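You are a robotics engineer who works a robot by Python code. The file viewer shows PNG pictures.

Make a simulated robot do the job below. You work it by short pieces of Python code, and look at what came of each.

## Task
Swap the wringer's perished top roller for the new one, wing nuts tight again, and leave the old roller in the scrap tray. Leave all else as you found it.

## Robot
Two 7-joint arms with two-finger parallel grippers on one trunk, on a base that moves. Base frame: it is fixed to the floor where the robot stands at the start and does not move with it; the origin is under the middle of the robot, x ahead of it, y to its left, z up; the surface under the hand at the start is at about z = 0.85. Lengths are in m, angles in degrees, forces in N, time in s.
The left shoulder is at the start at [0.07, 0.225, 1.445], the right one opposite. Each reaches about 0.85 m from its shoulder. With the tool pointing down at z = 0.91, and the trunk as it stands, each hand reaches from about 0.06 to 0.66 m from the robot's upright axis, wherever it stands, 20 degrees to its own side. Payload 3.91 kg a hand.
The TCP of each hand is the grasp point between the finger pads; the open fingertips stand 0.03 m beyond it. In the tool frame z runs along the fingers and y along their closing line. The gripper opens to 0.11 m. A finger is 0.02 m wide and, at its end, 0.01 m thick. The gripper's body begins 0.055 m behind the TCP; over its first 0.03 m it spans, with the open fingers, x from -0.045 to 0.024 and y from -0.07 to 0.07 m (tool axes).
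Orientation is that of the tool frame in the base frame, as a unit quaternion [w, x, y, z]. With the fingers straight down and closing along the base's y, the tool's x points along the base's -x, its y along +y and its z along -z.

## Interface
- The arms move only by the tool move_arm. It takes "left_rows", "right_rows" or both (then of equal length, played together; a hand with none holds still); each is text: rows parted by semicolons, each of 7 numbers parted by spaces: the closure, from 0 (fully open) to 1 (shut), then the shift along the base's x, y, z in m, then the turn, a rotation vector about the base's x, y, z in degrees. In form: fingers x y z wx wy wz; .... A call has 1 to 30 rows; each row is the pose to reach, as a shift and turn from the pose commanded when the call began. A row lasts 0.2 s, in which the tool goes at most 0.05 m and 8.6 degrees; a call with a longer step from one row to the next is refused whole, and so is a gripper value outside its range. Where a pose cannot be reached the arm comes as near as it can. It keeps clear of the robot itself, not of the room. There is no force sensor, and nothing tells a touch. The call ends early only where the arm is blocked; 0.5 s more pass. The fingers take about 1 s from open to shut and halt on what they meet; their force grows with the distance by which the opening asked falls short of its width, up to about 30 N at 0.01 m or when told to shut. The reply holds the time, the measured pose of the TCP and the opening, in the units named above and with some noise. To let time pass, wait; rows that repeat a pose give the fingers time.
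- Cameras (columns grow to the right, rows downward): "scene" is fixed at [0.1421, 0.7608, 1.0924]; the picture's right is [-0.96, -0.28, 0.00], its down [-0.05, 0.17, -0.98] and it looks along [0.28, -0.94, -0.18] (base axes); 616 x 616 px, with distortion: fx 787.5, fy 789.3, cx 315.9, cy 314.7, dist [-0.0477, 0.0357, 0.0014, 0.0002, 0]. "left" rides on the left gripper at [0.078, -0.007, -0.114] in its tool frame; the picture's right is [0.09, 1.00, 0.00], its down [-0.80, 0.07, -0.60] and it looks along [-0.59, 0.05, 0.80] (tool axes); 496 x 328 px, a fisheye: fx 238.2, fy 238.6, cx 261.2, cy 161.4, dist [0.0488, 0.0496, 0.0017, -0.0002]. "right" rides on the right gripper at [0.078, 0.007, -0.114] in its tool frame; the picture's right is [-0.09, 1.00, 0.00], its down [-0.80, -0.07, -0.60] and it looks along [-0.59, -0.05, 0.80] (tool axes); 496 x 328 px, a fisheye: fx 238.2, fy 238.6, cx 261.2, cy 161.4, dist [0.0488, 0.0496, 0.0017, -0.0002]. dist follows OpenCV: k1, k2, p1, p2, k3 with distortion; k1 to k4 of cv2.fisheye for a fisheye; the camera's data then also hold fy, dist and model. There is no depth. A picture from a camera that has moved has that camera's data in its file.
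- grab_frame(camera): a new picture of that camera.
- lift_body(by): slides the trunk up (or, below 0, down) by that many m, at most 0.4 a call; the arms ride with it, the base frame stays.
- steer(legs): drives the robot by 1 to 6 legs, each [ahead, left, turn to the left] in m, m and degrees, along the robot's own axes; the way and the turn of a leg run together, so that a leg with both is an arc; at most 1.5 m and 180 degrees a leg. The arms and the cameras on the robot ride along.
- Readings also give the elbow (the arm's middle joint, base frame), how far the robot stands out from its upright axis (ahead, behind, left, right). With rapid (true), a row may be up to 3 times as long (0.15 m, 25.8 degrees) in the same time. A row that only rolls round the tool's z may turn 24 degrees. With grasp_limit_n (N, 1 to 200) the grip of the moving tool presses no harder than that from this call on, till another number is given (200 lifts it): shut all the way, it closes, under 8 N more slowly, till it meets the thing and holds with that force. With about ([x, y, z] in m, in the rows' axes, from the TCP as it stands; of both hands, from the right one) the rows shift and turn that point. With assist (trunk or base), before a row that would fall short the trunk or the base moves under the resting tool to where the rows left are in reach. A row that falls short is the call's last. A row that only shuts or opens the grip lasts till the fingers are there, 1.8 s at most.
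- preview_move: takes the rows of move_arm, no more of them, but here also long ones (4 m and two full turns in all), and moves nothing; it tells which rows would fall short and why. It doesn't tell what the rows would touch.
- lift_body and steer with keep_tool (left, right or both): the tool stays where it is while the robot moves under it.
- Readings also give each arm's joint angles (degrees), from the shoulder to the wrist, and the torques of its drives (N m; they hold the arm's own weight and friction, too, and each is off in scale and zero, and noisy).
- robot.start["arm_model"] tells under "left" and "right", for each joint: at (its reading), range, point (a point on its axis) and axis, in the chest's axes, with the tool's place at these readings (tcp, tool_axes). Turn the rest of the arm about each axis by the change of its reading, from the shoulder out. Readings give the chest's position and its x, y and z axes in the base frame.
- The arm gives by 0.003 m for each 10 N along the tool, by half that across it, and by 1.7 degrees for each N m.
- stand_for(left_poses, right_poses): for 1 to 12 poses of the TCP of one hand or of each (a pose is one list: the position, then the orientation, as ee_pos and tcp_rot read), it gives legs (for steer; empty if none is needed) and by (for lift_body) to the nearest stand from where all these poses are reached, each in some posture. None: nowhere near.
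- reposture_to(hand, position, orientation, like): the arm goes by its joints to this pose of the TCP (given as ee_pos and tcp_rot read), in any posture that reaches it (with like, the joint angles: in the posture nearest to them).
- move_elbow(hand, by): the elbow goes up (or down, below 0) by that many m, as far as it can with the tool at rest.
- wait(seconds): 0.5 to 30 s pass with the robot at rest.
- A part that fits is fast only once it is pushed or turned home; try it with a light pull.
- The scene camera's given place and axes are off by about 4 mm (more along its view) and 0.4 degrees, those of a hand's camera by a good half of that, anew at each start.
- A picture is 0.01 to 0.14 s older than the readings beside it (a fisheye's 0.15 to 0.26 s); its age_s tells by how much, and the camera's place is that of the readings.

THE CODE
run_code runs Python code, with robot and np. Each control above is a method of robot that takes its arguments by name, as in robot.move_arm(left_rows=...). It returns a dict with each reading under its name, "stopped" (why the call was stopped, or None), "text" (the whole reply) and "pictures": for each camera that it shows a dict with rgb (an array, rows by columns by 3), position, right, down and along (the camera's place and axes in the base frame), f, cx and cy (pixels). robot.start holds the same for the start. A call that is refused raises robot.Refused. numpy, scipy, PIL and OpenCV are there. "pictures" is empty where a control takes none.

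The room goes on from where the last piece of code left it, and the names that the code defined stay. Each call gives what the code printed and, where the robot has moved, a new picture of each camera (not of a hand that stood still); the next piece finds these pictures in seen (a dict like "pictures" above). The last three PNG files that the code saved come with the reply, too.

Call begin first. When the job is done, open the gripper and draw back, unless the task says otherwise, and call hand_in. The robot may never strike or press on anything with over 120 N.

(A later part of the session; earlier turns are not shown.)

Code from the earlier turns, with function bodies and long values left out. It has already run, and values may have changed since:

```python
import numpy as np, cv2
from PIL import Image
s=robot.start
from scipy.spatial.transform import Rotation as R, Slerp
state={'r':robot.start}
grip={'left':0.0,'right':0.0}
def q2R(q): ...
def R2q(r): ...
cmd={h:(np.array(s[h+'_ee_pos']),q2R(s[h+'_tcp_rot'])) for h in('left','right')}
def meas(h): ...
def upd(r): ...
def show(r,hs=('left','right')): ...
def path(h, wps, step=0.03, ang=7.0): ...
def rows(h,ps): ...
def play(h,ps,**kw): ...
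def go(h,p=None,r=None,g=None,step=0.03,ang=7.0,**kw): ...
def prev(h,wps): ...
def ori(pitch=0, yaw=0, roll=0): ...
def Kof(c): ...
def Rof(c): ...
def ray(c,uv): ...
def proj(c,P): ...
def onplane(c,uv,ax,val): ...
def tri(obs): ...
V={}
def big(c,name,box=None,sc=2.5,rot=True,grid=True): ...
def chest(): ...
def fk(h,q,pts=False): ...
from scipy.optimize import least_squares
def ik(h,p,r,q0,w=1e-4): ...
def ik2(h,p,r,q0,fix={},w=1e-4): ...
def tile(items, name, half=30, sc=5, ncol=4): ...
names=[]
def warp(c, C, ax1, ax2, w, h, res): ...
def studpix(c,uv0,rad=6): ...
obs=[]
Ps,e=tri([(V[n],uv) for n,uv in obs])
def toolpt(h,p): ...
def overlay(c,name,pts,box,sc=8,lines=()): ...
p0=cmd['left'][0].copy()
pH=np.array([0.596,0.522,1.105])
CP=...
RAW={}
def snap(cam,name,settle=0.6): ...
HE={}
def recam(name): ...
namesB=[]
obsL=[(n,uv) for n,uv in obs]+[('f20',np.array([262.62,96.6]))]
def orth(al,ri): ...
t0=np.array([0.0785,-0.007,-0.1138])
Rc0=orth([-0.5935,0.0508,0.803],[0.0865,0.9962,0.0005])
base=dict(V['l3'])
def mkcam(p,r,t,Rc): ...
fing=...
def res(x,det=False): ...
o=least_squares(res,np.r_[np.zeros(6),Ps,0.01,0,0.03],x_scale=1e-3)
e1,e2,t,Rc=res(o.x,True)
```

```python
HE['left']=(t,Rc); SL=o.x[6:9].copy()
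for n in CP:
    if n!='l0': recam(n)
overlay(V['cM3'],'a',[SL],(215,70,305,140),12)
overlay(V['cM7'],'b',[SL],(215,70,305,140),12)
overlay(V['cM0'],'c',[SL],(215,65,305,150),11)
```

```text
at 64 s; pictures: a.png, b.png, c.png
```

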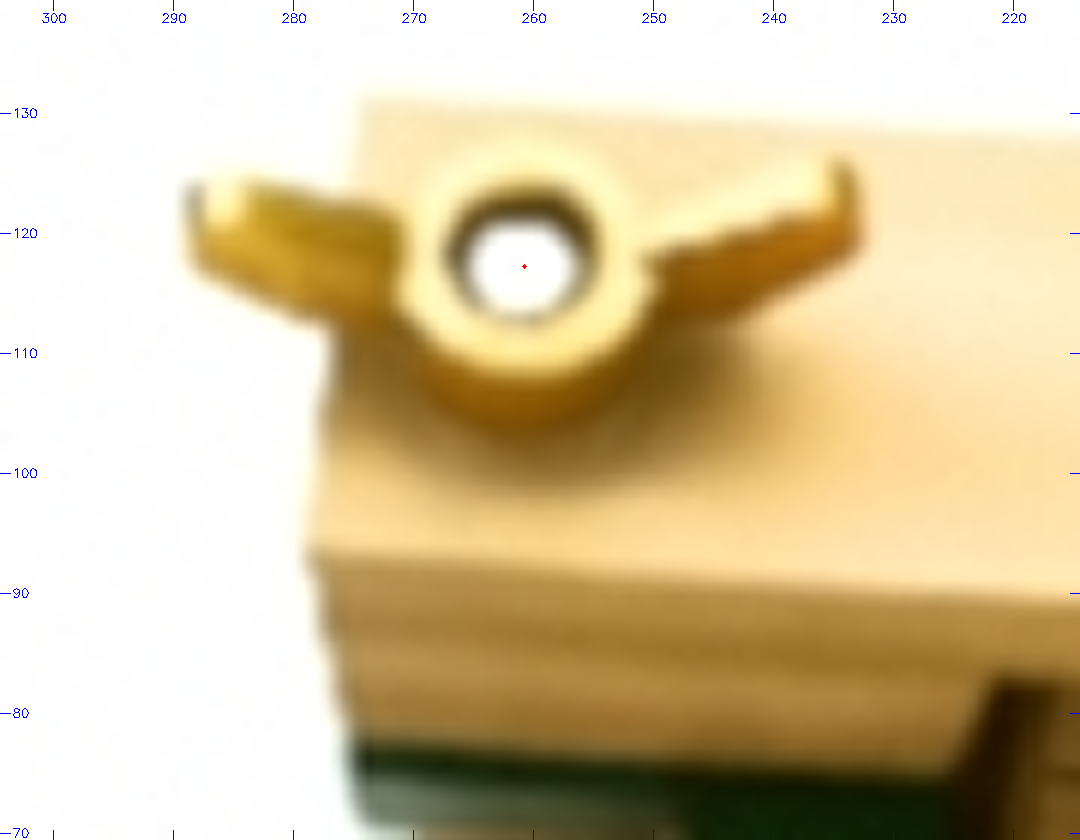

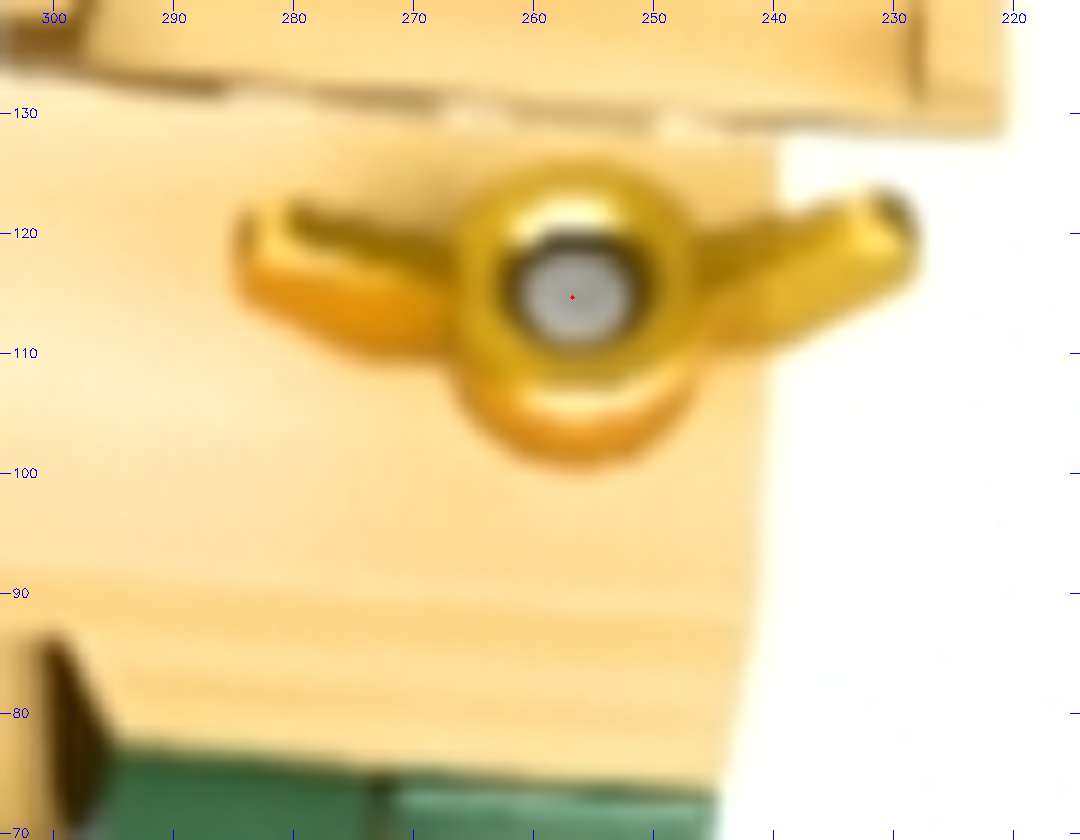

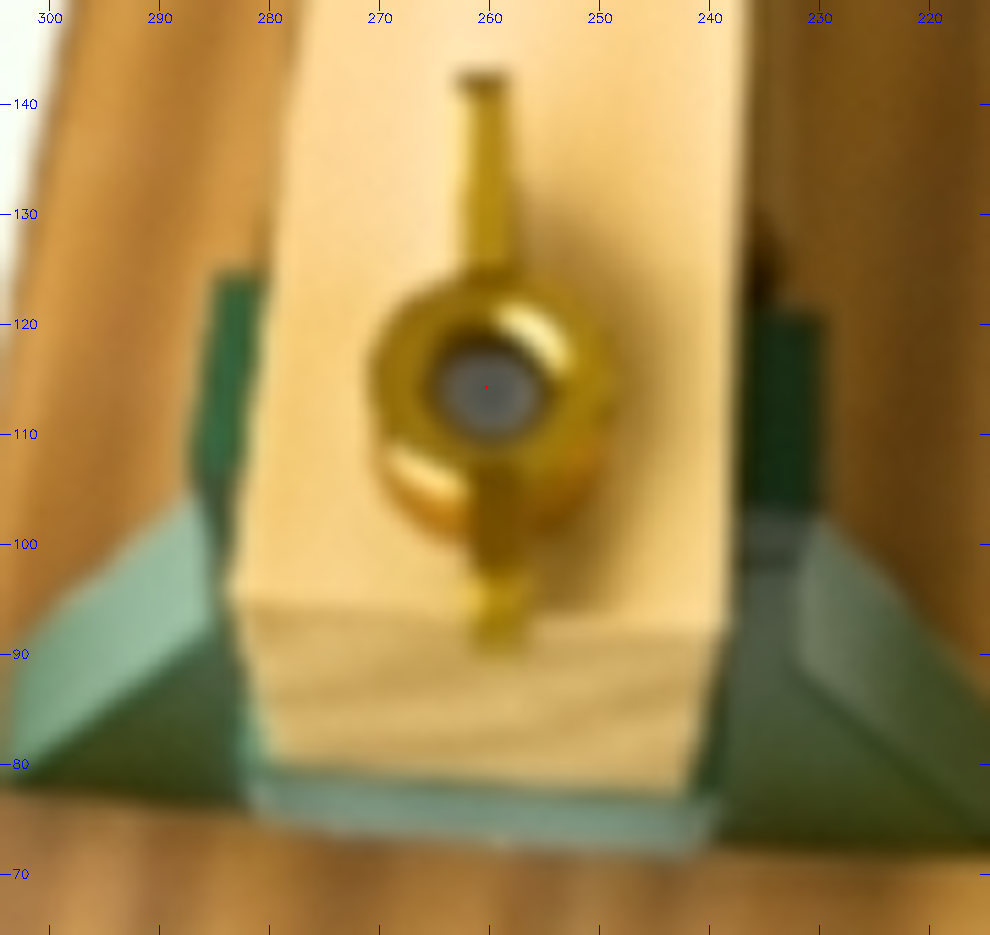

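```python
def T(*a):
    P,e=tri([(V[n],uv) for n,uv in a]); return P,np.round(np.array(e).ravel(),1)
print('front top corner',T(('cM3',(278.8,93.2)),('cM0',(238.3,92.2)),('cM7',(239.5,128.5)),('l2',(362.8,84.5))))
print('back top corner',T(('cM3',(274.3,131.3)),('cM0',(283.7,94.5))))
print('front bottom corner',T(('cM3',(275.8,78)),('cM0',(241.8,77.2)),('l2',(357.5,64))))
print('back bottom corner',T(('cM7',(244.6,73.2)),('cM0',(279.8,79.8))))
print('outer wing tip top',T(('cM3',(287,122.5)),('cM7',(230.5,121.8)),('cM0',(259,94.5))))
print('inner wing tip top',T(('cM3',(234.8,124)),('cM7',(282.8,121)),('cM0',(260.5,141.5))))
print('hub top',T(('cM3',(260.9,118.3)),('cM7',(256.3,116.5)),('cM0',(259.9,115.3))))
print('notch top',T(('cM3',(222,83.2)),('l2',(328.5,72.3))))
c=V['cM7']; 
for uv in [(266.8,116),(246,116),(256.5,100.3),(256.5,126.2)]: print(uv,onplane(c,uv,2,1.031)-SL,onplane(c,uv,2,1.019)-SL)
```

```text
front top corner (array([0.5774, 0.5338, 1.0201]), array([-0.1, -0.3,  0.6,  0.9,  1.1, -0.6,  1.4, -0.1]))
back top corner (array([0.6095, 0.5453, 1.0181]), array([ 0.2, -0.2,  0.2,  0.2]))
front bottom corner (array([0.5777, 0.5336, 0.9806]), array([-0.4,  0.2,  0.9,  1.1,  1. , -0.5]))
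back bottom corner (array([0.6092, 0.5453, 0.9791]), array([ 0.1,  0.1,  0.1, -0.1]))
outer wing tip top (array([0.5893, 0.5448, 1.0388]), array([ 0.1, -0.2, -0.2, -0.2,  0. ,  0.4]))
inner wing tip top (array([0.6048, 0.511 , 1.0391]), array([ 0.3, -0.3, -0.3, -0.4, -0.1,  0.7]))
hub top (array([0.597 , 0.5279, 1.0316]), array([ 0.2,  0. ,  0.2, -0. , -0.1,  0. ]))
notch top (array([0.5935, 0.4911, 1.0029]), array([-0.8,  0.6,  0.5, -0.3]))
(266.8, 116) [ 0.0027 -0.0069  0.0018] [-0.0024 -0.0094 -0.0102]
(246, 116) [-0.0033  0.0072  0.0018] [-0.0089  0.0057 -0.0102]
(256.5, 100.3) [0.0112 0.0049 0.0018] [ 0.0067  0.0032 -0.0102]
(256.5, 126.2) [-0.0082 -0.0032  0.0018] [-0.0141 -0.0055 -0.0102]
at 64 s; pictures: none, as the robot has not moved
```

```python
SL=np.array([0.5972,0.5278,1.0292])
r=go('left',[SL[0],SL[1],1.08],ori(0,114.6),g=0.68,ang=15)
r=go('left',None,ori(0,-65.4),ang=20)
r=go('left',[SL[0],SL[1],1.052],step=0.01)
c=snap('left','g0'); show(state['r'],['left'])
def tp(h,p): return cmd[h][0]+cmd[h][1].apply(p)
uv,rd=studpix(c,proj(c,SL)); print(uv,proj(c,SL),onplane(c,uv,2,SL[2])-SL)
overlay(c,'a',[SL],(200,80,320,190),8)
```

```text
t 70.7 stopped None
left [0.595, 0.5273, 1.0518] [0.001, 0.54, 0.842, 0.001] gap 0.0354 q [51.1, 29.8, 16.3, 28.4, -43.5, -83.1, -55.4] tq [17.69, 6.83, 0.99, 8.44, 0.0, -0.01, -0.03]
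numpy/_core/fromnumeric.py:3860: RuntimeWarning: Mean of empty slice.
  return _methods._mean(a, axis=axis, dtype=dtype,
numpy/_core/_methods.py:144: RuntimeWarning: invalid value encountered in scalar divide
  ret = ret.dtype.type(ret / rcount)
code14:18: RuntimeWarning: Mean of empty slice.
  return np.array([x0+(xx.mean()+.5)/sc-.5,y0+(yy.mean()+.5)/sc-.5]),np.sqrt(m2.sum()/np.pi)/sc
[nan nan] [258.5621 130.9859] [nan nan nan]
at 71 s; pictures: scene, left, a.png
```

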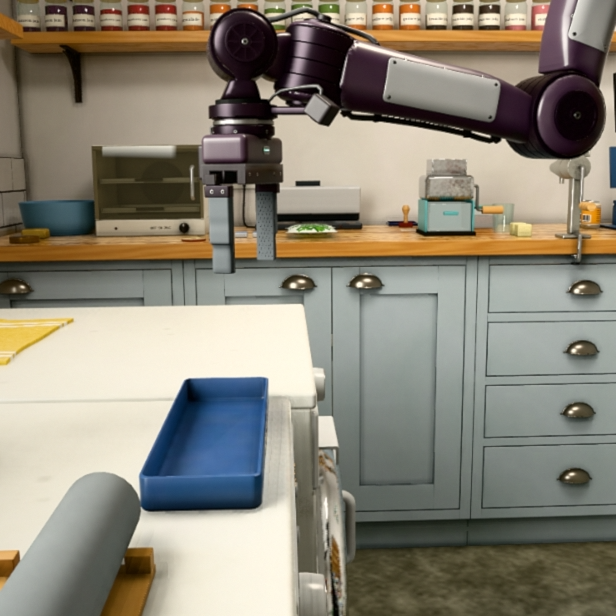

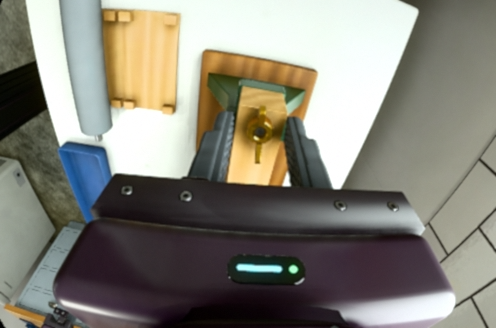

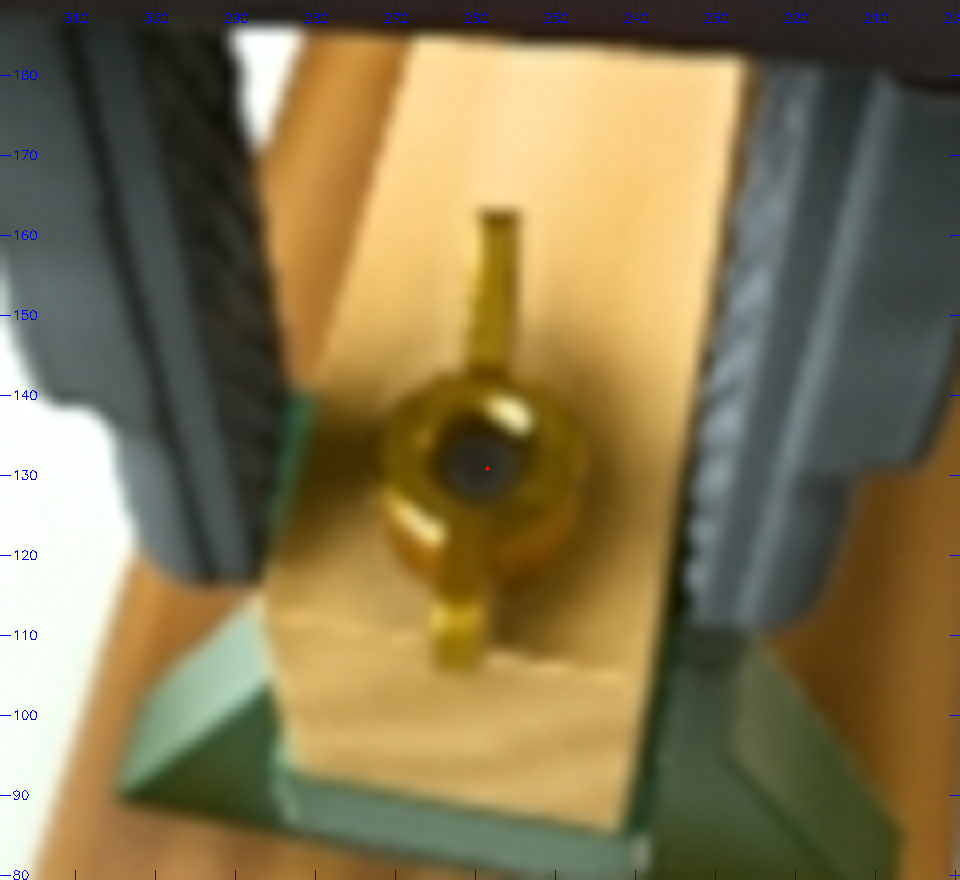

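```python
yawL=-65.4
r=go('left',None,None,g=1.0); c=snap('left','g1'); show(state['r'],['left'])
items=[(c,SL,'grip')]
for d in (5,5,10,10,10,10,10):
    yawL+=d; r=go('left',None,ori(0,yawL)); c=snap('left','g%d'%yawL,0.5); r=state['r']
    print(yawL,r['left_finger_gap'],r['left_joint angles'][4:],r['left_joint torques'],np.degrees((meas('left')[1]*cmd['left'][1].inv()).as_rotvec()))
    items.append((c,SL,str(round(yawL))))
tile(items,'a',half=40,sc=4)
```

```text
t 72.5 stopped None
left [0.5954, 0.5278, 1.052] [0.002, 0.54, 0.842, 0.001] gap 0.0157 q [51.2, 29.9, 16.3, 28.3, -43.4, -83.1, -55.5] tq [16.7, 6.26, 0.91, 7.94, -0.15, -0.34, -0.04]
-60.400000000000006 0.0157 [-41.8, -83.8, -52.0] [17.74, 5.46, 0.55, 8.0, -0.06, -0.16, -0.07] [0.     0.     0.1428]
-55.400000000000006 0.0157 [-40.3, -84.5, -48.7] [17.69, 4.88, 0.42, 8.31, -0.09, 0.1, -0.04] [ 0.      0.     -0.2932]
-45.400000000000006 0.0157 [-36.7, -85.9, -42.0] [17.37, 4.31, 0.41, 9.06, -0.3, 0.2, 0.06] [ 0.1499  0.0615 -0.1395]
-35.400000000000006 0.0157 [-32.8, -87.0, -35.8] [17.73, 4.94, 0.4, 7.83, -0.18, -0.12, -0.04] [ 0.1092 -0.0349 -0.1286]
-25.400000000000006 0.0157 [-28.5, -88.1, -29.7] [17.82, 4.6, 0.54, 8.16, -0.33, -0.1, -0.04] [ 0.1622  0.1984 -0.1425]
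-15.400000000000006 0.0157 [-24.1, -88.8, -23.8] [17.58, 4.72, 0.26, 8.31, -0.25, -0.26, 0.03] [ 0.0829 -0.2425  0.2259]
-5.400000000000006 0.0157 [-19.4, -89.4, -18.1] [17.57, 4.25, -0.08, 8.77, -0.29, -0.19, -0.01] [ 0.1145 -0.0054  0.0128]
at 81 s; pictures: scene, left, a.png
```

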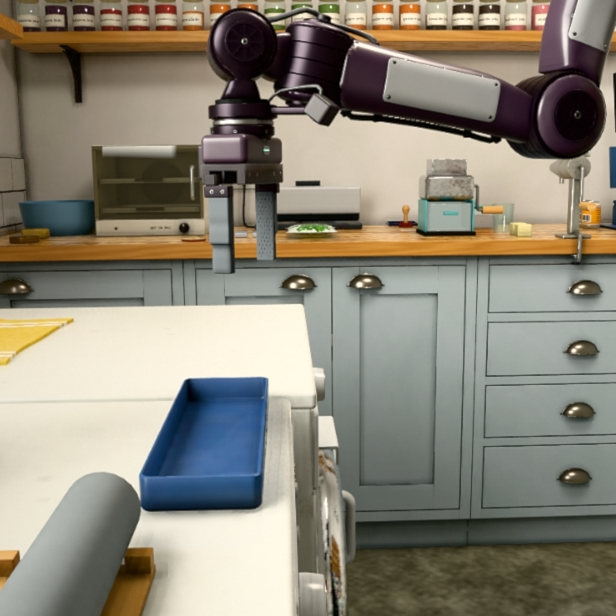

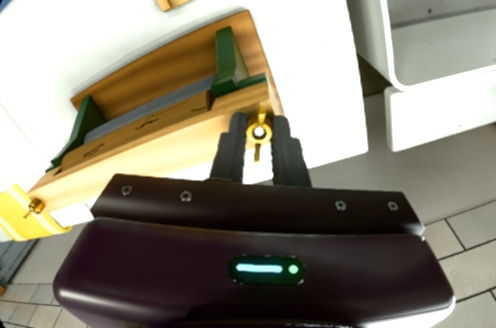

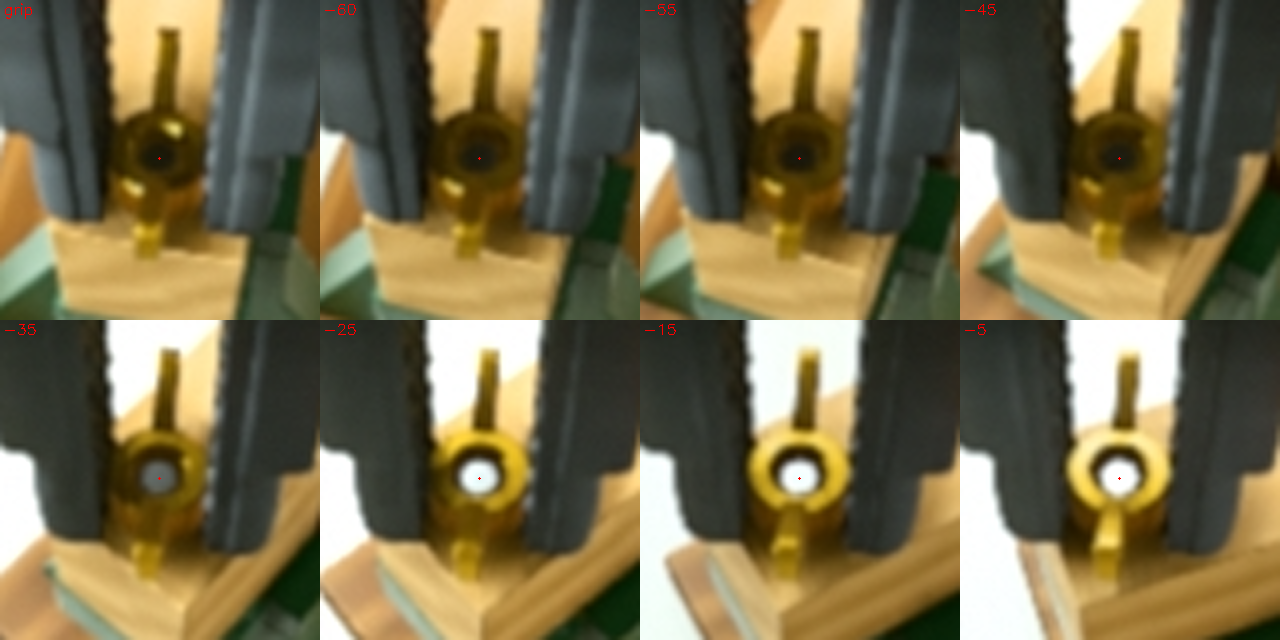

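```python
zL=1.052; items=[]
for d in (70,70,70):
    yawL+=d; zL+=0.0015*d/360
    r=go('left',[SL[0],SL[1],zL],ori(0,yawL),ang=8); c=snap('left','g%d'%yawL,0.5); r=state['r']
    print(yawL,r['left_finger_gap'],r['left_joint angles'],r['left_joint torques'],meas('left')[0]-cmd['left'][0])
    items.append((c,SL,str(round(yawL))))
r=go('left',None,None,g=0.5); c=snap('left','h1'); items.append((c,SL,'open')); show(state['r'],['left'])
tile(items,'a',half=40,sc=4)
overlay(c,'b',[SL],(215,90,305,180),10)
```

```text
64.6 0.0157 [46.3, 21.0, 18.6, 40.3, 15.6, -89.8, 21.1] [17.78, 4.01, -0.57, 8.22, -0.18, -0.76, 0.01] [-0.0017 -0.0005  0.0001]
134.6 0.0157 [55.9, 19.6, 18.9, 26.7, 45.2, -82.3, 63.0] [18.03, 3.79, -0.85, 8.11, 0.11, -0.54, -0.04] [-0.0026 -0.0009 -0.0007]
204.6 0.0157 [62.3, 19.8, 23.5, 17.3, 52.5, -74.6, 125.0] [19.01, 2.2, -0.95, 7.46, -0.03, -0.65, 0.01] [-0.0026 -0.0007 -0.0007]
t 90.8 stopped None
left [0.5957, 0.527, 1.0534] [0.0, 0.977, 0.215, -0.002] gap 0.055 q [62.3, 19.8, 23.6, 17.2, 52.6, -74.7, 124.9] tq [19.34, 4.19, -1.32, 7.96, -0.04, 0.01, -0.04]
at 91 s; pictures: scene, left, a.png, b.png
```

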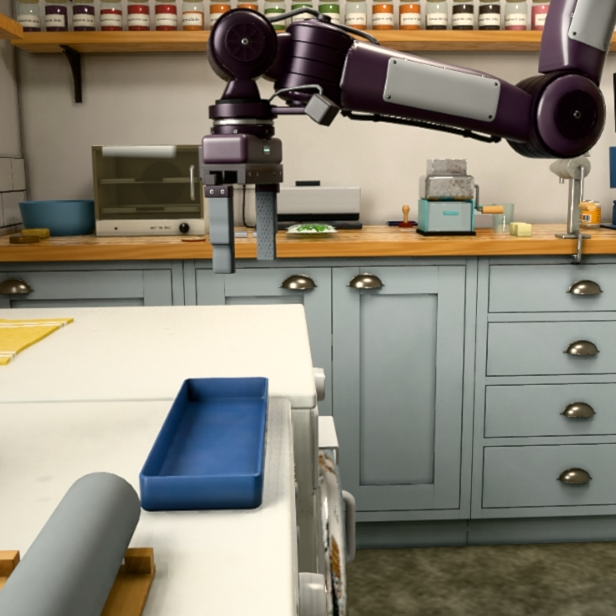

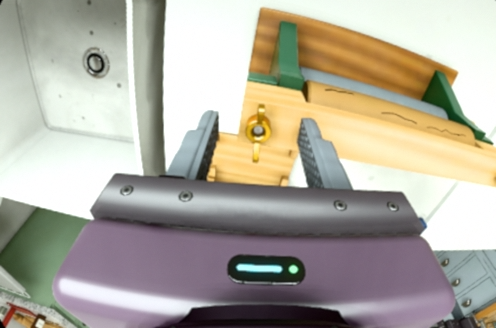

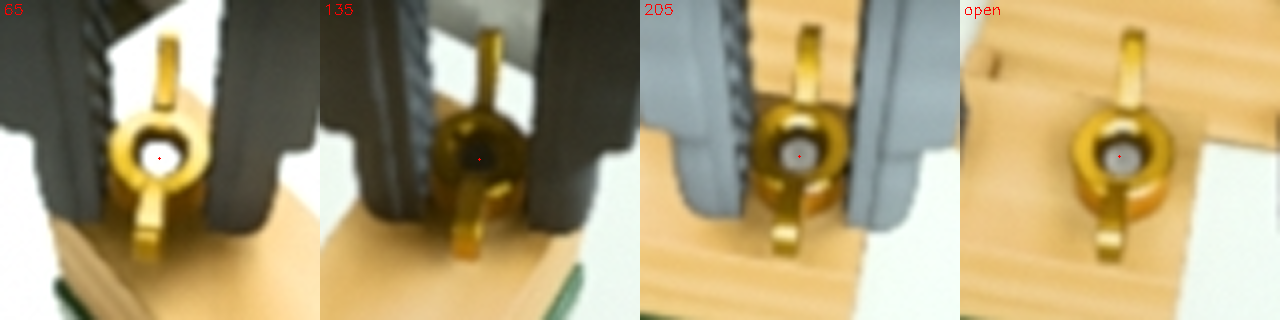

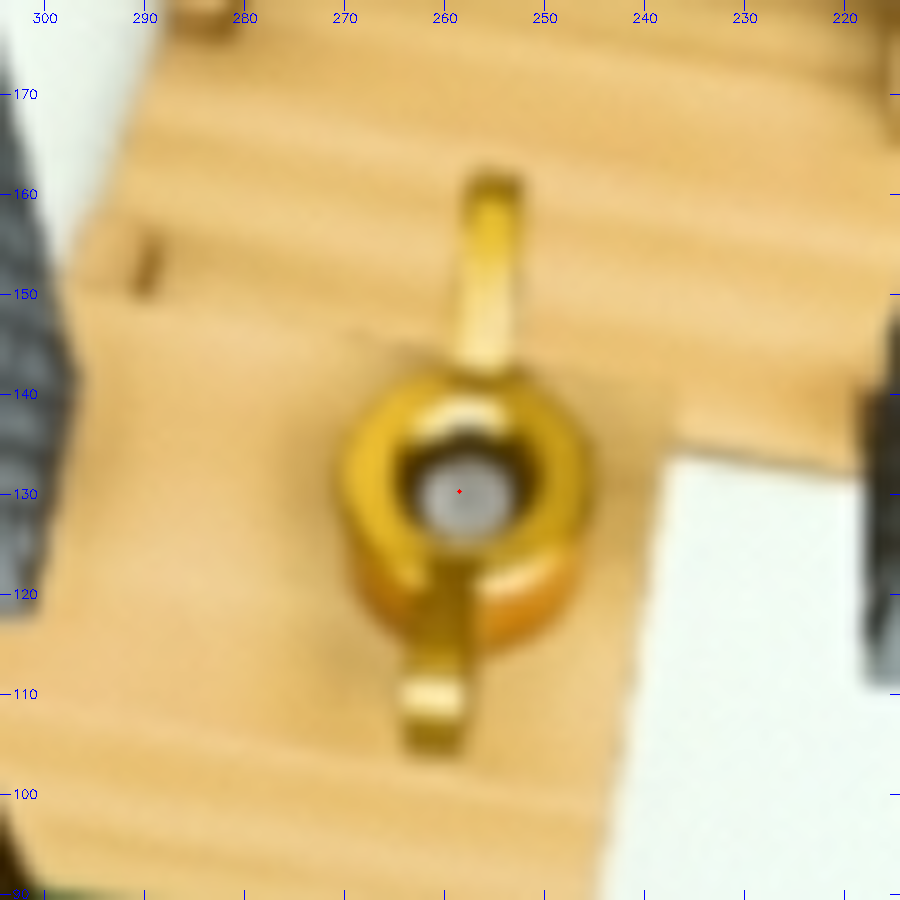

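```python
YAW={'left':yawL}
def roll(h,y1,p1=None,g=None,ang=12,tilt=None):
    p0=cmd[h][0].copy(); y0=YAW[h]; p1=p0 if p1 is None else np.array(p1,float); g=grip[h] if g is None else g
    n=max(1,int(np.ceil(abs(y1-y0)/ang)))
    ps=[(p0+(p1-p0)*i/n,ori(0,y0+(y1-y0)*i/n),g) for i in range(1,n+1)]
    k=max(1,int(170//(abs(y1-y0)/n+1e-9))) if False else 30
    r=None
    for i in range(0,n,k):
        c=ps[i:i+k]; pc=cmd[h][0]; yc=y0+(y1-y0)*i/n
        txt='; '.join('%.4f %.5f %.5f %.5f 0 0 %.3f'%(gg,*(p-pc),y0+(y1-y0)*(i+j+1)/n-yc) for j,(p,_,gg) in enumerate(c))
        r=upd(robot.move_arm(**{h+'_rows':txt})); grip[h]=g
        pm,rm=meas(h); err=np.degrees((rm*c[-1][1].inv()).magnitude())
        if r['stopped'] or np.linalg.norm(pm-c[-1][0])>0.01 or err>4:
            print('!!',err,r['text']); raise RuntimeError('roll fell short')
        cmd[h]=(c[-1][0],c[-1][1])
    YAW[h]=y1
    return r
def rollprev(h,y1,ang=12):
    y0=YAW[h]; n=int(np.ceil(abs(y1-y0)/ang))
    return robot.preview_move(**{h+'_rows':'; '.join('%.3f 0 0 0 0 0 %.3f'%(grip[h],(y1-y0)*(i+1)/n) for i in range(n))})['text']
print(rollprev('left',-155.4,20))
```

```text
every row is in reach
at 91 s; pictures: scene
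```

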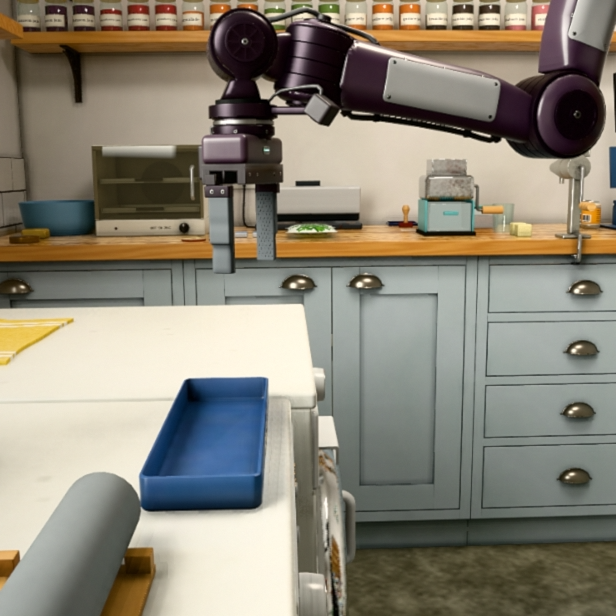

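```python
turnsL=0.75; LOG=[]
def stroke_back(S,z,ya,yb,tag):
    # open return from the present yaw to ya, with a side view on the way
    roll('left',YAW['left']-(90 if ya<YAW['left'] else -90),[S[0],S[1],z+0.003],g=0.48,ang=15); c=snap('left',tag+'s',0.5)
    roll('left',ya,[S[0],S[1],z+0.003],ang=15)
    go('left',[S[0],S[1],z]); c2=snap('left',tag+'p',0.5)
    return [(c,S,tag+' side'),(c2,S,tag+' pre')]
items=stroke_back(SL,zL,-155.4,204.6,'L1'); show(state['r'],['left'])
go('left',None,None,g=1.0); c=snap('left','t',0.5); items.append((c,SL,'grip')); show(state['r'],['left'])
zL+=0.00125; roll('left',204.6,[SL[0],SL[1],zL],ang=8.0); turnsL+=1
c=snap('left','t2',0.5); items.append((c,SL,'turned')); show(state['r'],['left'])
tile(items,'a',half=40,sc=4)
```

```text
t 100.3 stopped None
left [0.5957, 0.5271, 1.0532] [0.002, 0.976, 0.216, -0.003] gap 0.0571 q [58.9, 33.3, 5.2, 16.4, -51.5, -74.7, -136.3] tq [17.78, 5.76, 1.27, 8.24, 0.0, 0.02, -0.02]
t 102.0 stopped None
left [0.5951, 0.527, 1.0533] [0.002, 0.977, 0.212, -0.001] gap 0.0158 q [58.5, 33.4, 5.2, 17.1, -52.6, -74.4, -135.6] tq [18.1, 4.91, 1.19, 8.32, -0.15, 0.17, -0.03]
t 112.2 stopped None
left [0.5956, 0.5282, 1.0547] [0.001, 0.977, 0.213, -0.002] gap 0.0157 q [62.7, 20.1, 23.6, 16.6, 52.2, -74.7, 125.1] tq [19.63, 4.19, -1.23, 8.73, -0.06, 0.31, -0.1]
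at 112 s; pictures: scene, left, a.png
```

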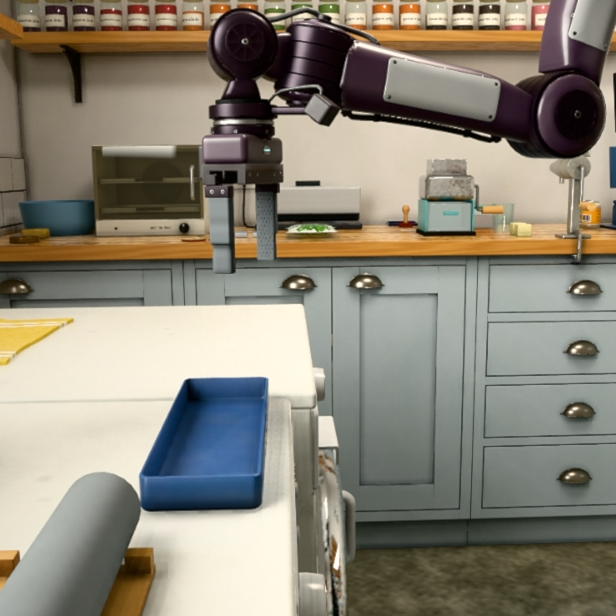

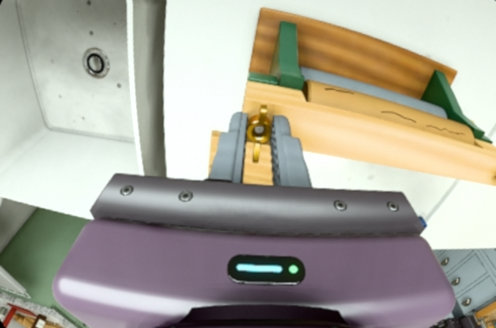

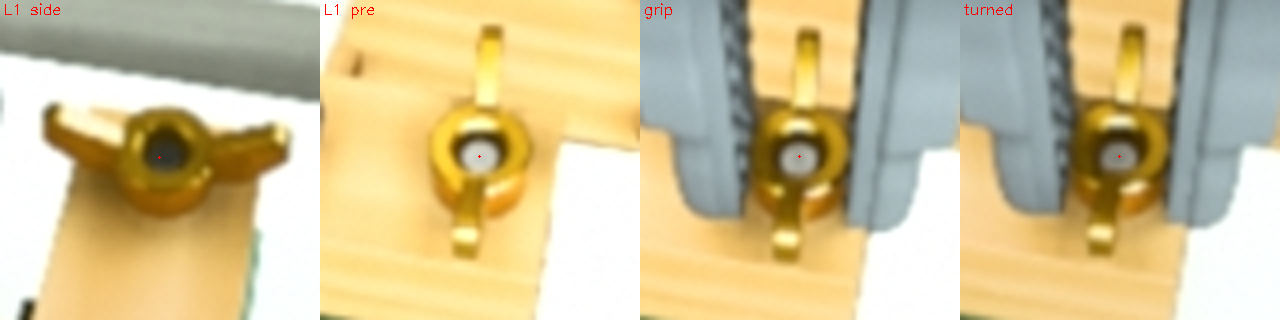

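```python
def tq(h='left',n=3):
    A=[]
    for i in range(n):
        r=upd(robot.wait(seconds=0.5)); A.append(r[h+'_joint torques'])
    return np.mean(A,0)
def jac(h,q):
    p0,r0=fk(h,q); J=np.zeros((6,7))
    for i in range(7):
        qq=np.array(q,float); qq[i]+=0.01; p,r=fk(h,qq)
        J[:3,i]=(p-p0)/np.radians(0.01); J[3:,i]=(r*r0.inv()).as_rotvec()/np.radians(0.01)
    return J
def force(dt,h='left'):
    # force that the hand puts on the world, from a change of the drive torques
    J=jac(h,state['r'][h+'_joint angles']); w=np.array([1,1,1.5,1.5,4,4,8])
    return np.linalg.lstsq((J[:3].T)*w[:,None],dt*w,rcond=None)[0]
def pulltest(dz=0.002,tag='pt'):
    p=cmd['left'][0].copy(); t0=tq(n=2); c0=snap('left',tag+'a',0)
    go('left',p+[0,0,dz]); t1=tq(n=2); c1=snap('left',tag+'b',0)
    go('left',p)
    print('pull dtq',t1-t0,'F',force(t1-t0))
    return t1-t0,[(c0,(258.5,131),tag+' before'),(c1,(258.5,131),tag+' pulled')]
dt,items=pulltest()
go('left',None,None,g=0.48)
items+=stroke_back(SL,zL,-155.4,204.6,'L2')
go('left',None,None,g=1.0); c=snap('left','t',0.5); items.append((c,SL,'grip'))
zL+=0.00125; roll('left',204.6,[SL[0],SL[1],zL],ang=8.0); turnsL+=1
dt,it=pulltest(); items+=it; show(state['r'],['left'])
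tile(items,'a',half=40,sc=4)
```

```text
pull dtq [ 2.82   0.805 -0.4    2.055 -0.015  0.11   0.005] F [0.4101 0.4899 5.4463]
pull dtq [ 0.45   1.545 -0.33   1.275  0.405  0.065 -0.03 ] F [-2.8666  0.7942  3.9646]
t 139.1 stopped None
left [0.5963, 0.5272, 1.0564] [0.0, 0.977, 0.213, 0.0] gap 0.0153 q [62.9, 19.9, 23.7, 17.0, 54.0, -74.5, 123.4] tq [18.88, 4.26, -1.4, 6.95, 0.31, -0.49, -0.02]
at 139 s; pictures: scene, a.png
```

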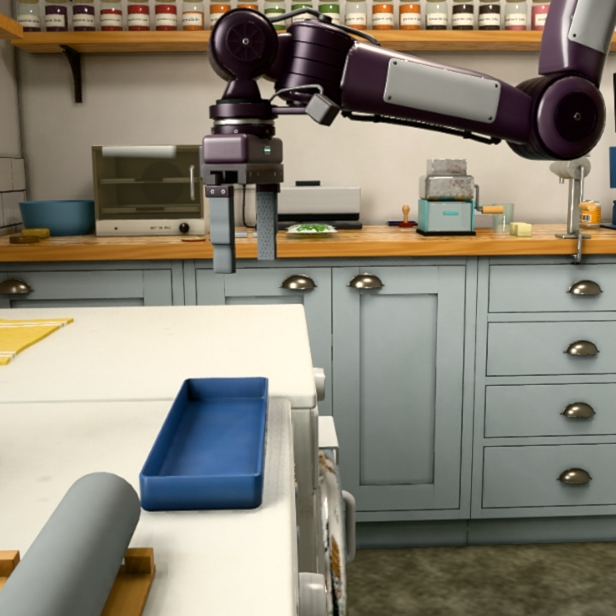

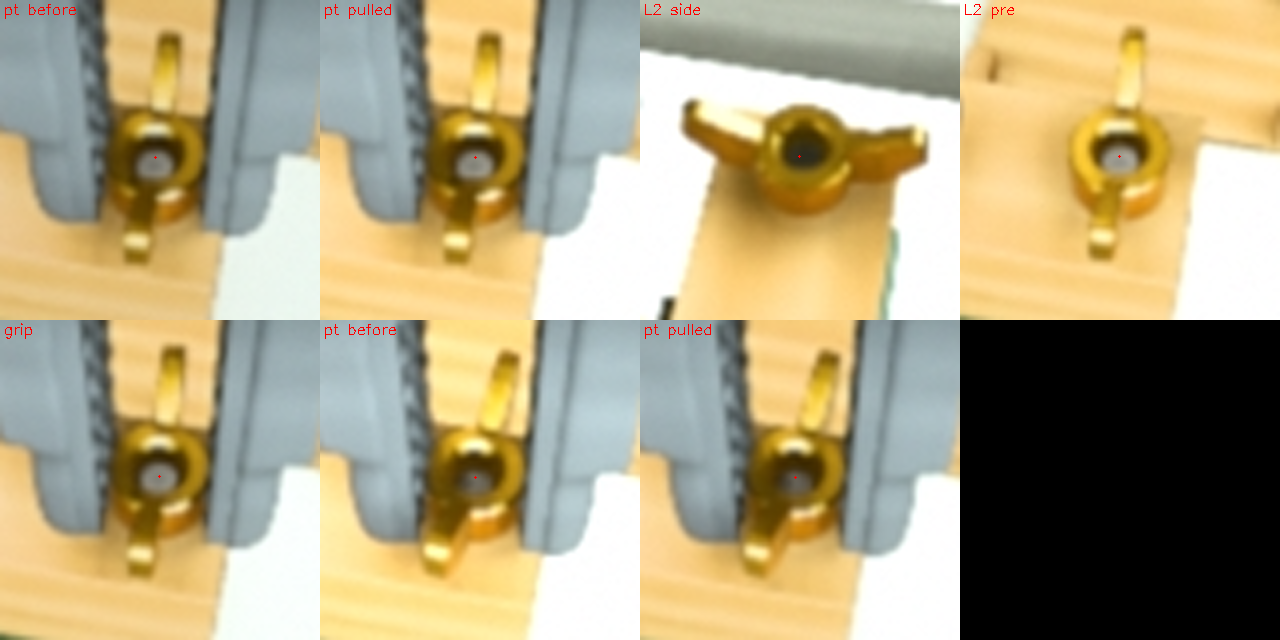

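```python
def shift(c0,c1,box):
    x0,y0,x1,y1=box
    a=cv2.cvtColor(c0['rgb'],cv2.COLOR_RGB2GRAY).astype(np.float32)[y0:y1,x0:x1]; b=cv2.cvtColor(c1['rgb'],cv2.COLOR_RGB2GRAY).astype(np.float32)[y0:y1,x0:x1]
    M=np.eye(2,3,dtype=np.float32)
    cc,M=cv2.findTransformECC(a,b,M,cv2.MOTION_TRANSLATION,(3,100,1e-6),None,3)
    return M[:,2]
def pulltest(dz=0.003,tag='pt',box=(225,68,330,100)):
    p=cmd['left'][0].copy(); t0=tq(n=2); c0=snap('left',tag+'a',0)
    go('left',p+[0,0,dz]); t1=tq(n=2); c1=snap('left',tag+'b',0)
    go('left',p)
    sh=shift(c0,c1,box); F=force(t1-t0)
    print(tag,'shift',sh,'F',F,'gap',state['r']['left_finger_gap'],'tq0',t0)
    return sh,F,[(c0,(258.5,131),tag+' before'),(c1,(258.5,131),tag+' pulled')]
print(shift(V['pta'],V['ptb'],(225,68,330,100)))
items=[]
for k in (3,4):
    go('left',None,None,g=0.48)
    it=stroke_back(SL,zL,-155.4,204.6,'L%d'%k); items+=it
    go('left',None,None,g=1.0)
    zL+=0.00125; roll('left',204.6,[SL[0],SL[1],zL],ang=8.0); turnsL+=1
    sh,F,it=pulltest(tag='L%d'%k); items+=it; print(turnsL,zL)
    if abs(sh[1])>0.8: break
tile(items,'a',half=40,sc=4)
```

```text
[-0.045   0.0673]
L3 shift [-0.081  -0.1373] F [-3.2146 -0.6415  6.631 ] gap 0.0155 tq0 [19.875  3.99  -1.255  8.765 -0.295  0.18  -0.065]
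3.75 1.0566249999999997
L4 shift [-0.0039 -1.7057] F [1.4976 0.219  0.4289] gap 0.0154 tq0 [18.715  4.295 -1.295  7.585  0.17  -0.1   -0.035]
4.75 1.0578749999999997
at 187 s; pictures: scene, a.png
```

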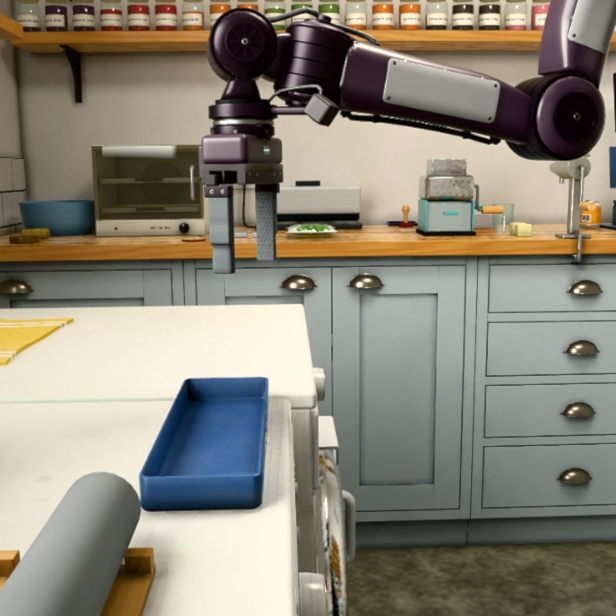

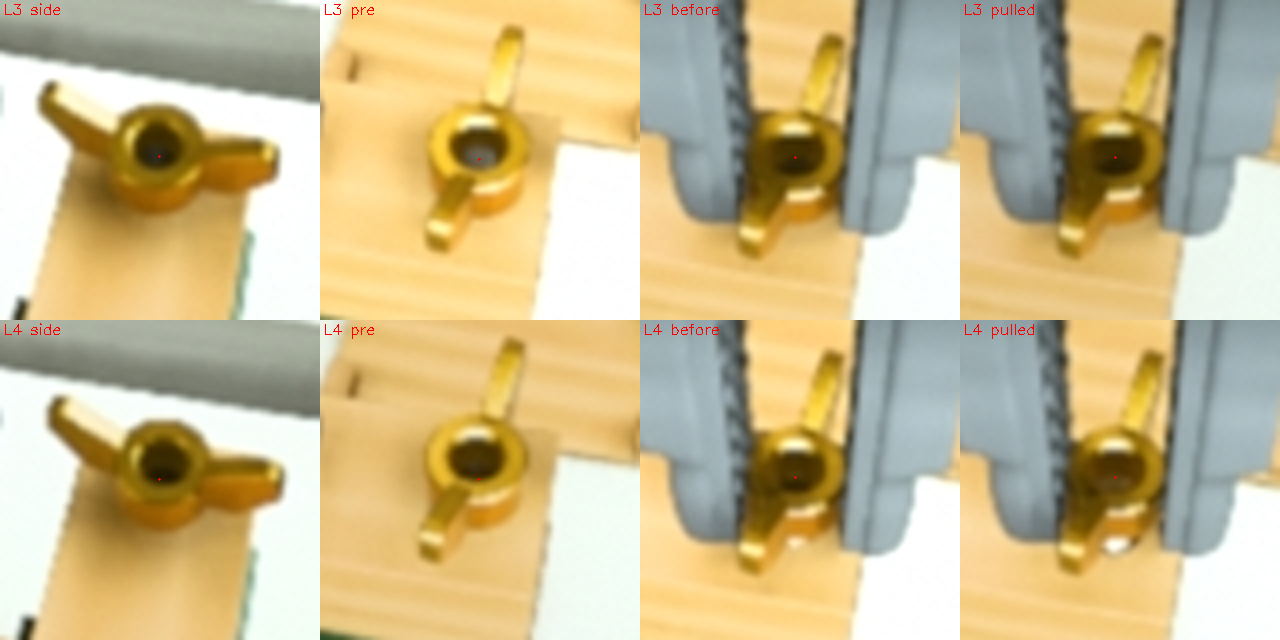

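```python
items=[]; zfreeL=zL
for dz in (0.006,0.012,0.02,0.035):
    go('left',[SL[0],SL[1],zL+dz],step=0.004); c=snap('left','Lup%d'%(dz*1000)); items.append((c,(258.5,120),str(dz)))
tile(items,'a',half=45,sc=7,ncol=2); show(state['r'],['left'])
```

```text
t 192.3 stopped None
left [0.5965, 0.5285, 1.0944] [0.001, 0.977, 0.213, -0.003] gap 0.0154 q [66.5, 20.2, 20.0, 17.0, 63.1, -78.2, 115.7] tq [19.52, 3.36, -1.23, 8.23, 0.01, 0.01, -0.04]
at 192 s; pictures: scene, left, a.png
```

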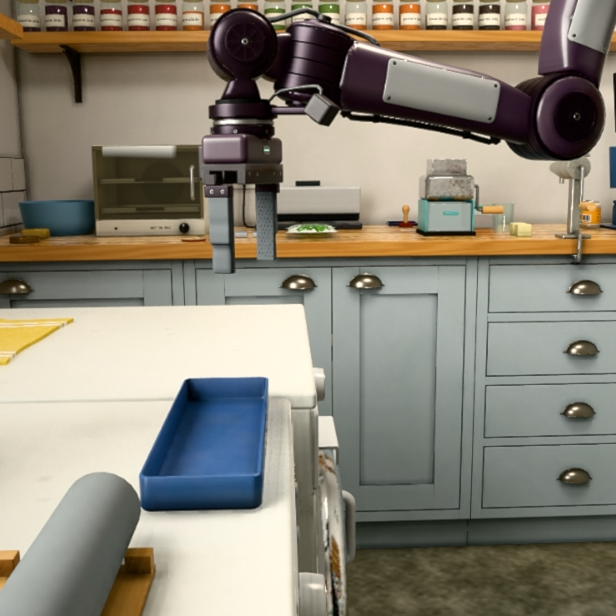

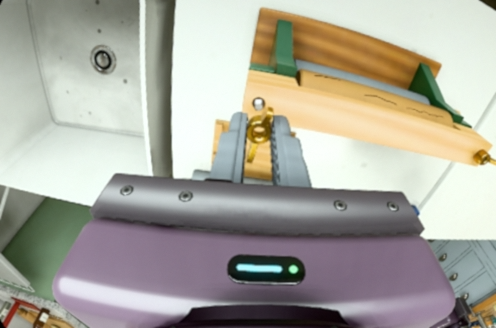

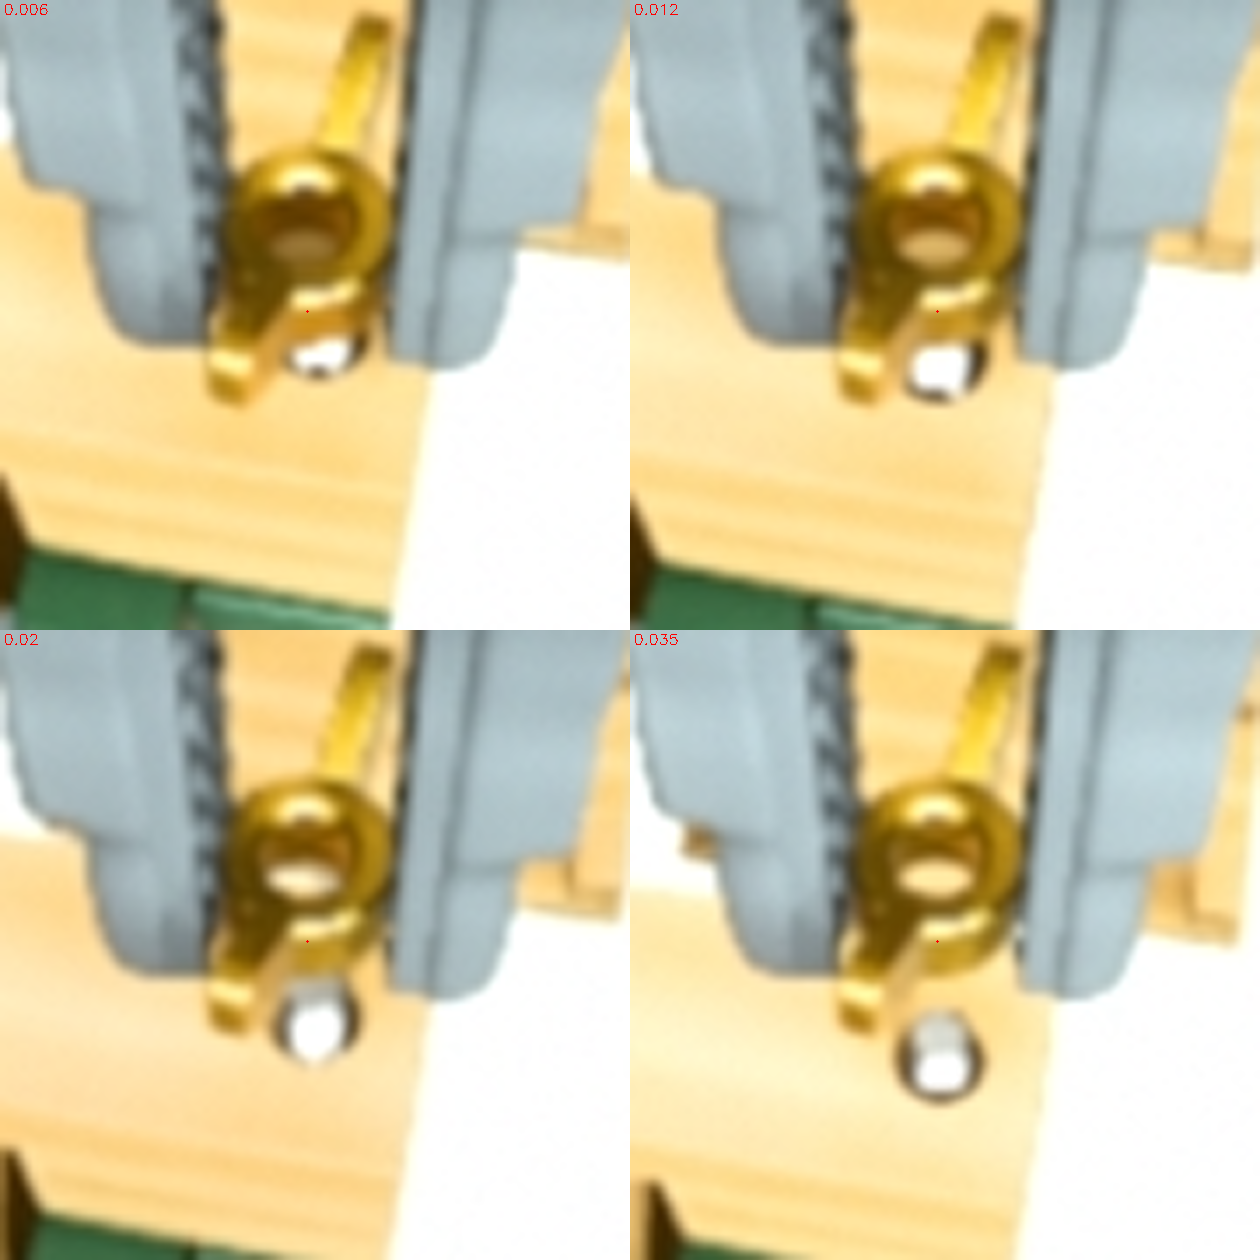

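```python
WY=18.4; Nn=np.array([np.cos(np.radians(WY)),np.sin(np.radians(WY)),0]); Tt=np.array([-Nn[1],Nn[0],0]); Zz=np.array([0,0,1.])
def W(n,t,z): return n*Nn+t*Tt+z*Zz
def toW(P): return np.array([np.dot(P,Nn),np.dot(P,Tt),P[2]])
print(toW(SL))
def topmap(c,n0,t0,z,w,h,res,st=0.05):
    im=warp(c,W(n0,t0,z),-Tt,-Nn,w,h,res); H,Wd=im.shape[:2]
    for t in np.arange(np.ceil((t0-w/2)/st)*st,t0+w/2,st):
        x=int(round((Wd-1)/2-(t-t0)/res)); cv2.line(im,(x,0),(x,8),(255,0,0),1); cv2.line(im,(x,H-8),(x,H),(255,0,0),1); cv2.putText(im,('%.3f'%t).rstrip('0'),(x-14,20),0,0.38,(255,0,0),1)
        for n in np.arange(np.ceil((n0-h/2)/st)*st,n0+h/2,st): cv2.circle(im,(x,int(round((H-1)/2-(n-n0)/res))),1,(255,0,0),-1)
    for n in np.arange(np.ceil((n0-h/2)/st)*st,n0+h/2,st):
        y=int(round((H-1)/2-(n-n0)/res)); cv2.line(im,(0,y),(8,y),(255,0,0),1); cv2.putText(im,('%.3f'%n).rstrip('0'),(10,y+4),0,0.38,(255,0,0),1)
    return im
ims=[topmap(V[n],0.62,0.12,0.85,0.72,0.6,0.0012) for n in ('l0','l1','f20','cM7')]
Image.fromarray(np.vstack([np.hstack(ims[:2]),np.hstack(ims[2:])])).save('a.png')
```

```text
[0.7333 0.3123 1.0292]
at 192 s; pictures: a.png
```

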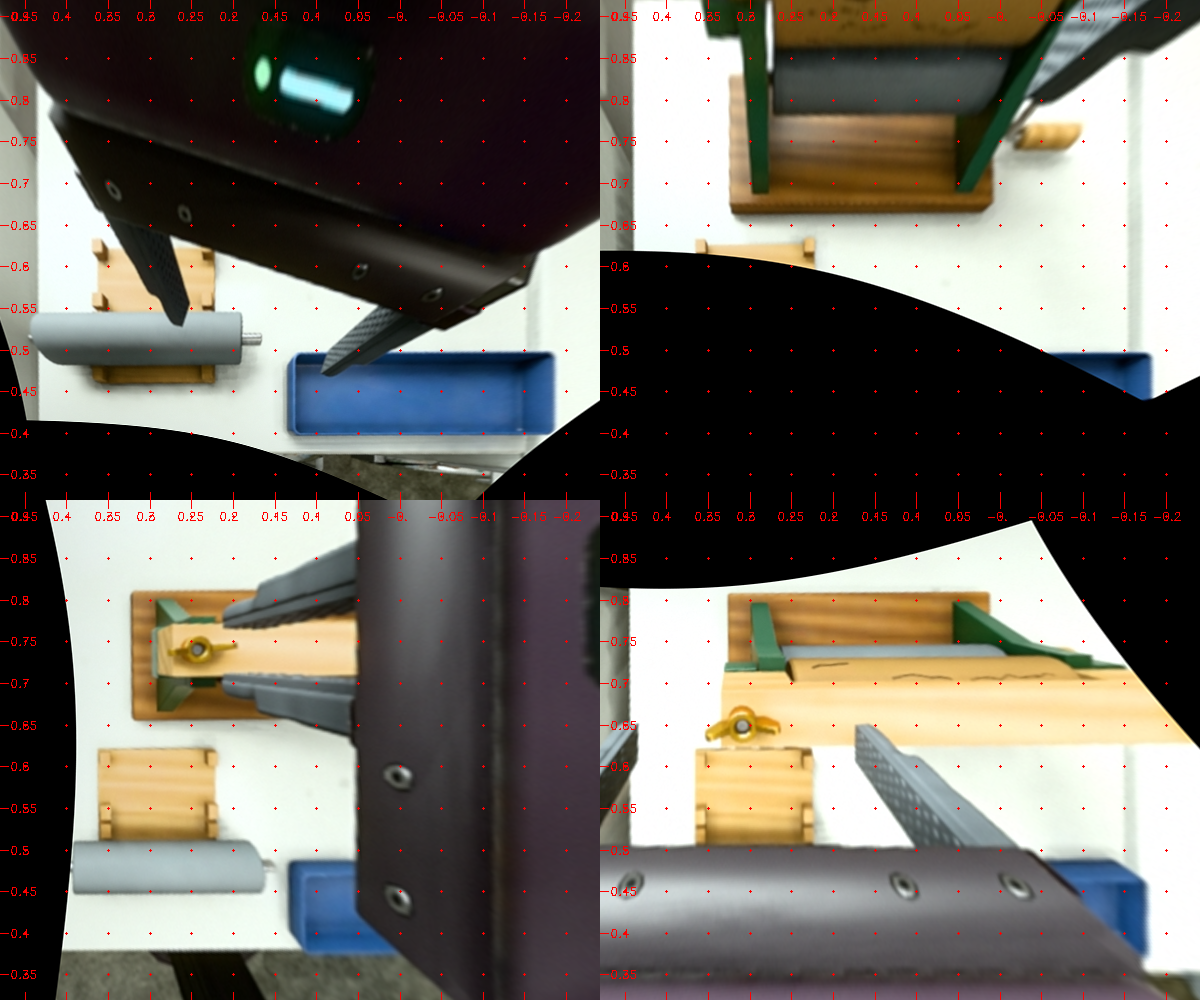

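```python
def prevp(h,wps,step=0.04):
    ps=path(h,wps,step=step,ang=8)
    if len(ps)>30: ps=path(h,wps,step=step*2,ang=16)
    return robot.preview_move(**{h+'_rows':rows(h,ps)})['text']
roll('left',108.4,ang=12)
NA=W(0.595,0.17,0)
wps=[(W(0.64,0.25,1.085),None,None),(NA+[0,0,1.0],None,None),(NA+[0,0,0.905],None,None)]
tx=prevp('left',wps); print(tx)
if tx.startswith('every'):
    play('left',path('left',wps,step=0.025)); c=snap('left','nA0'); show(state['r'],['left']); print(tq())
```

```text
every row is in reach
t 200.0 stopped None
left [0.5073, 0.3489, 0.9065] [0.002, 0.811, -0.585, 0.0] gap 0.0154 q [22.4, -3.1, 18.3, 61.0, 49.2, -77.2, 44.0] tq [13.71, 1.57, -1.59, 8.39, 0.0, 0.0, -0.03]
[13.93    1.6833 -1.5767  8.4367 -0.0133 -0.0267 -0.0433]
at 202 s; pictures: scene, left
```

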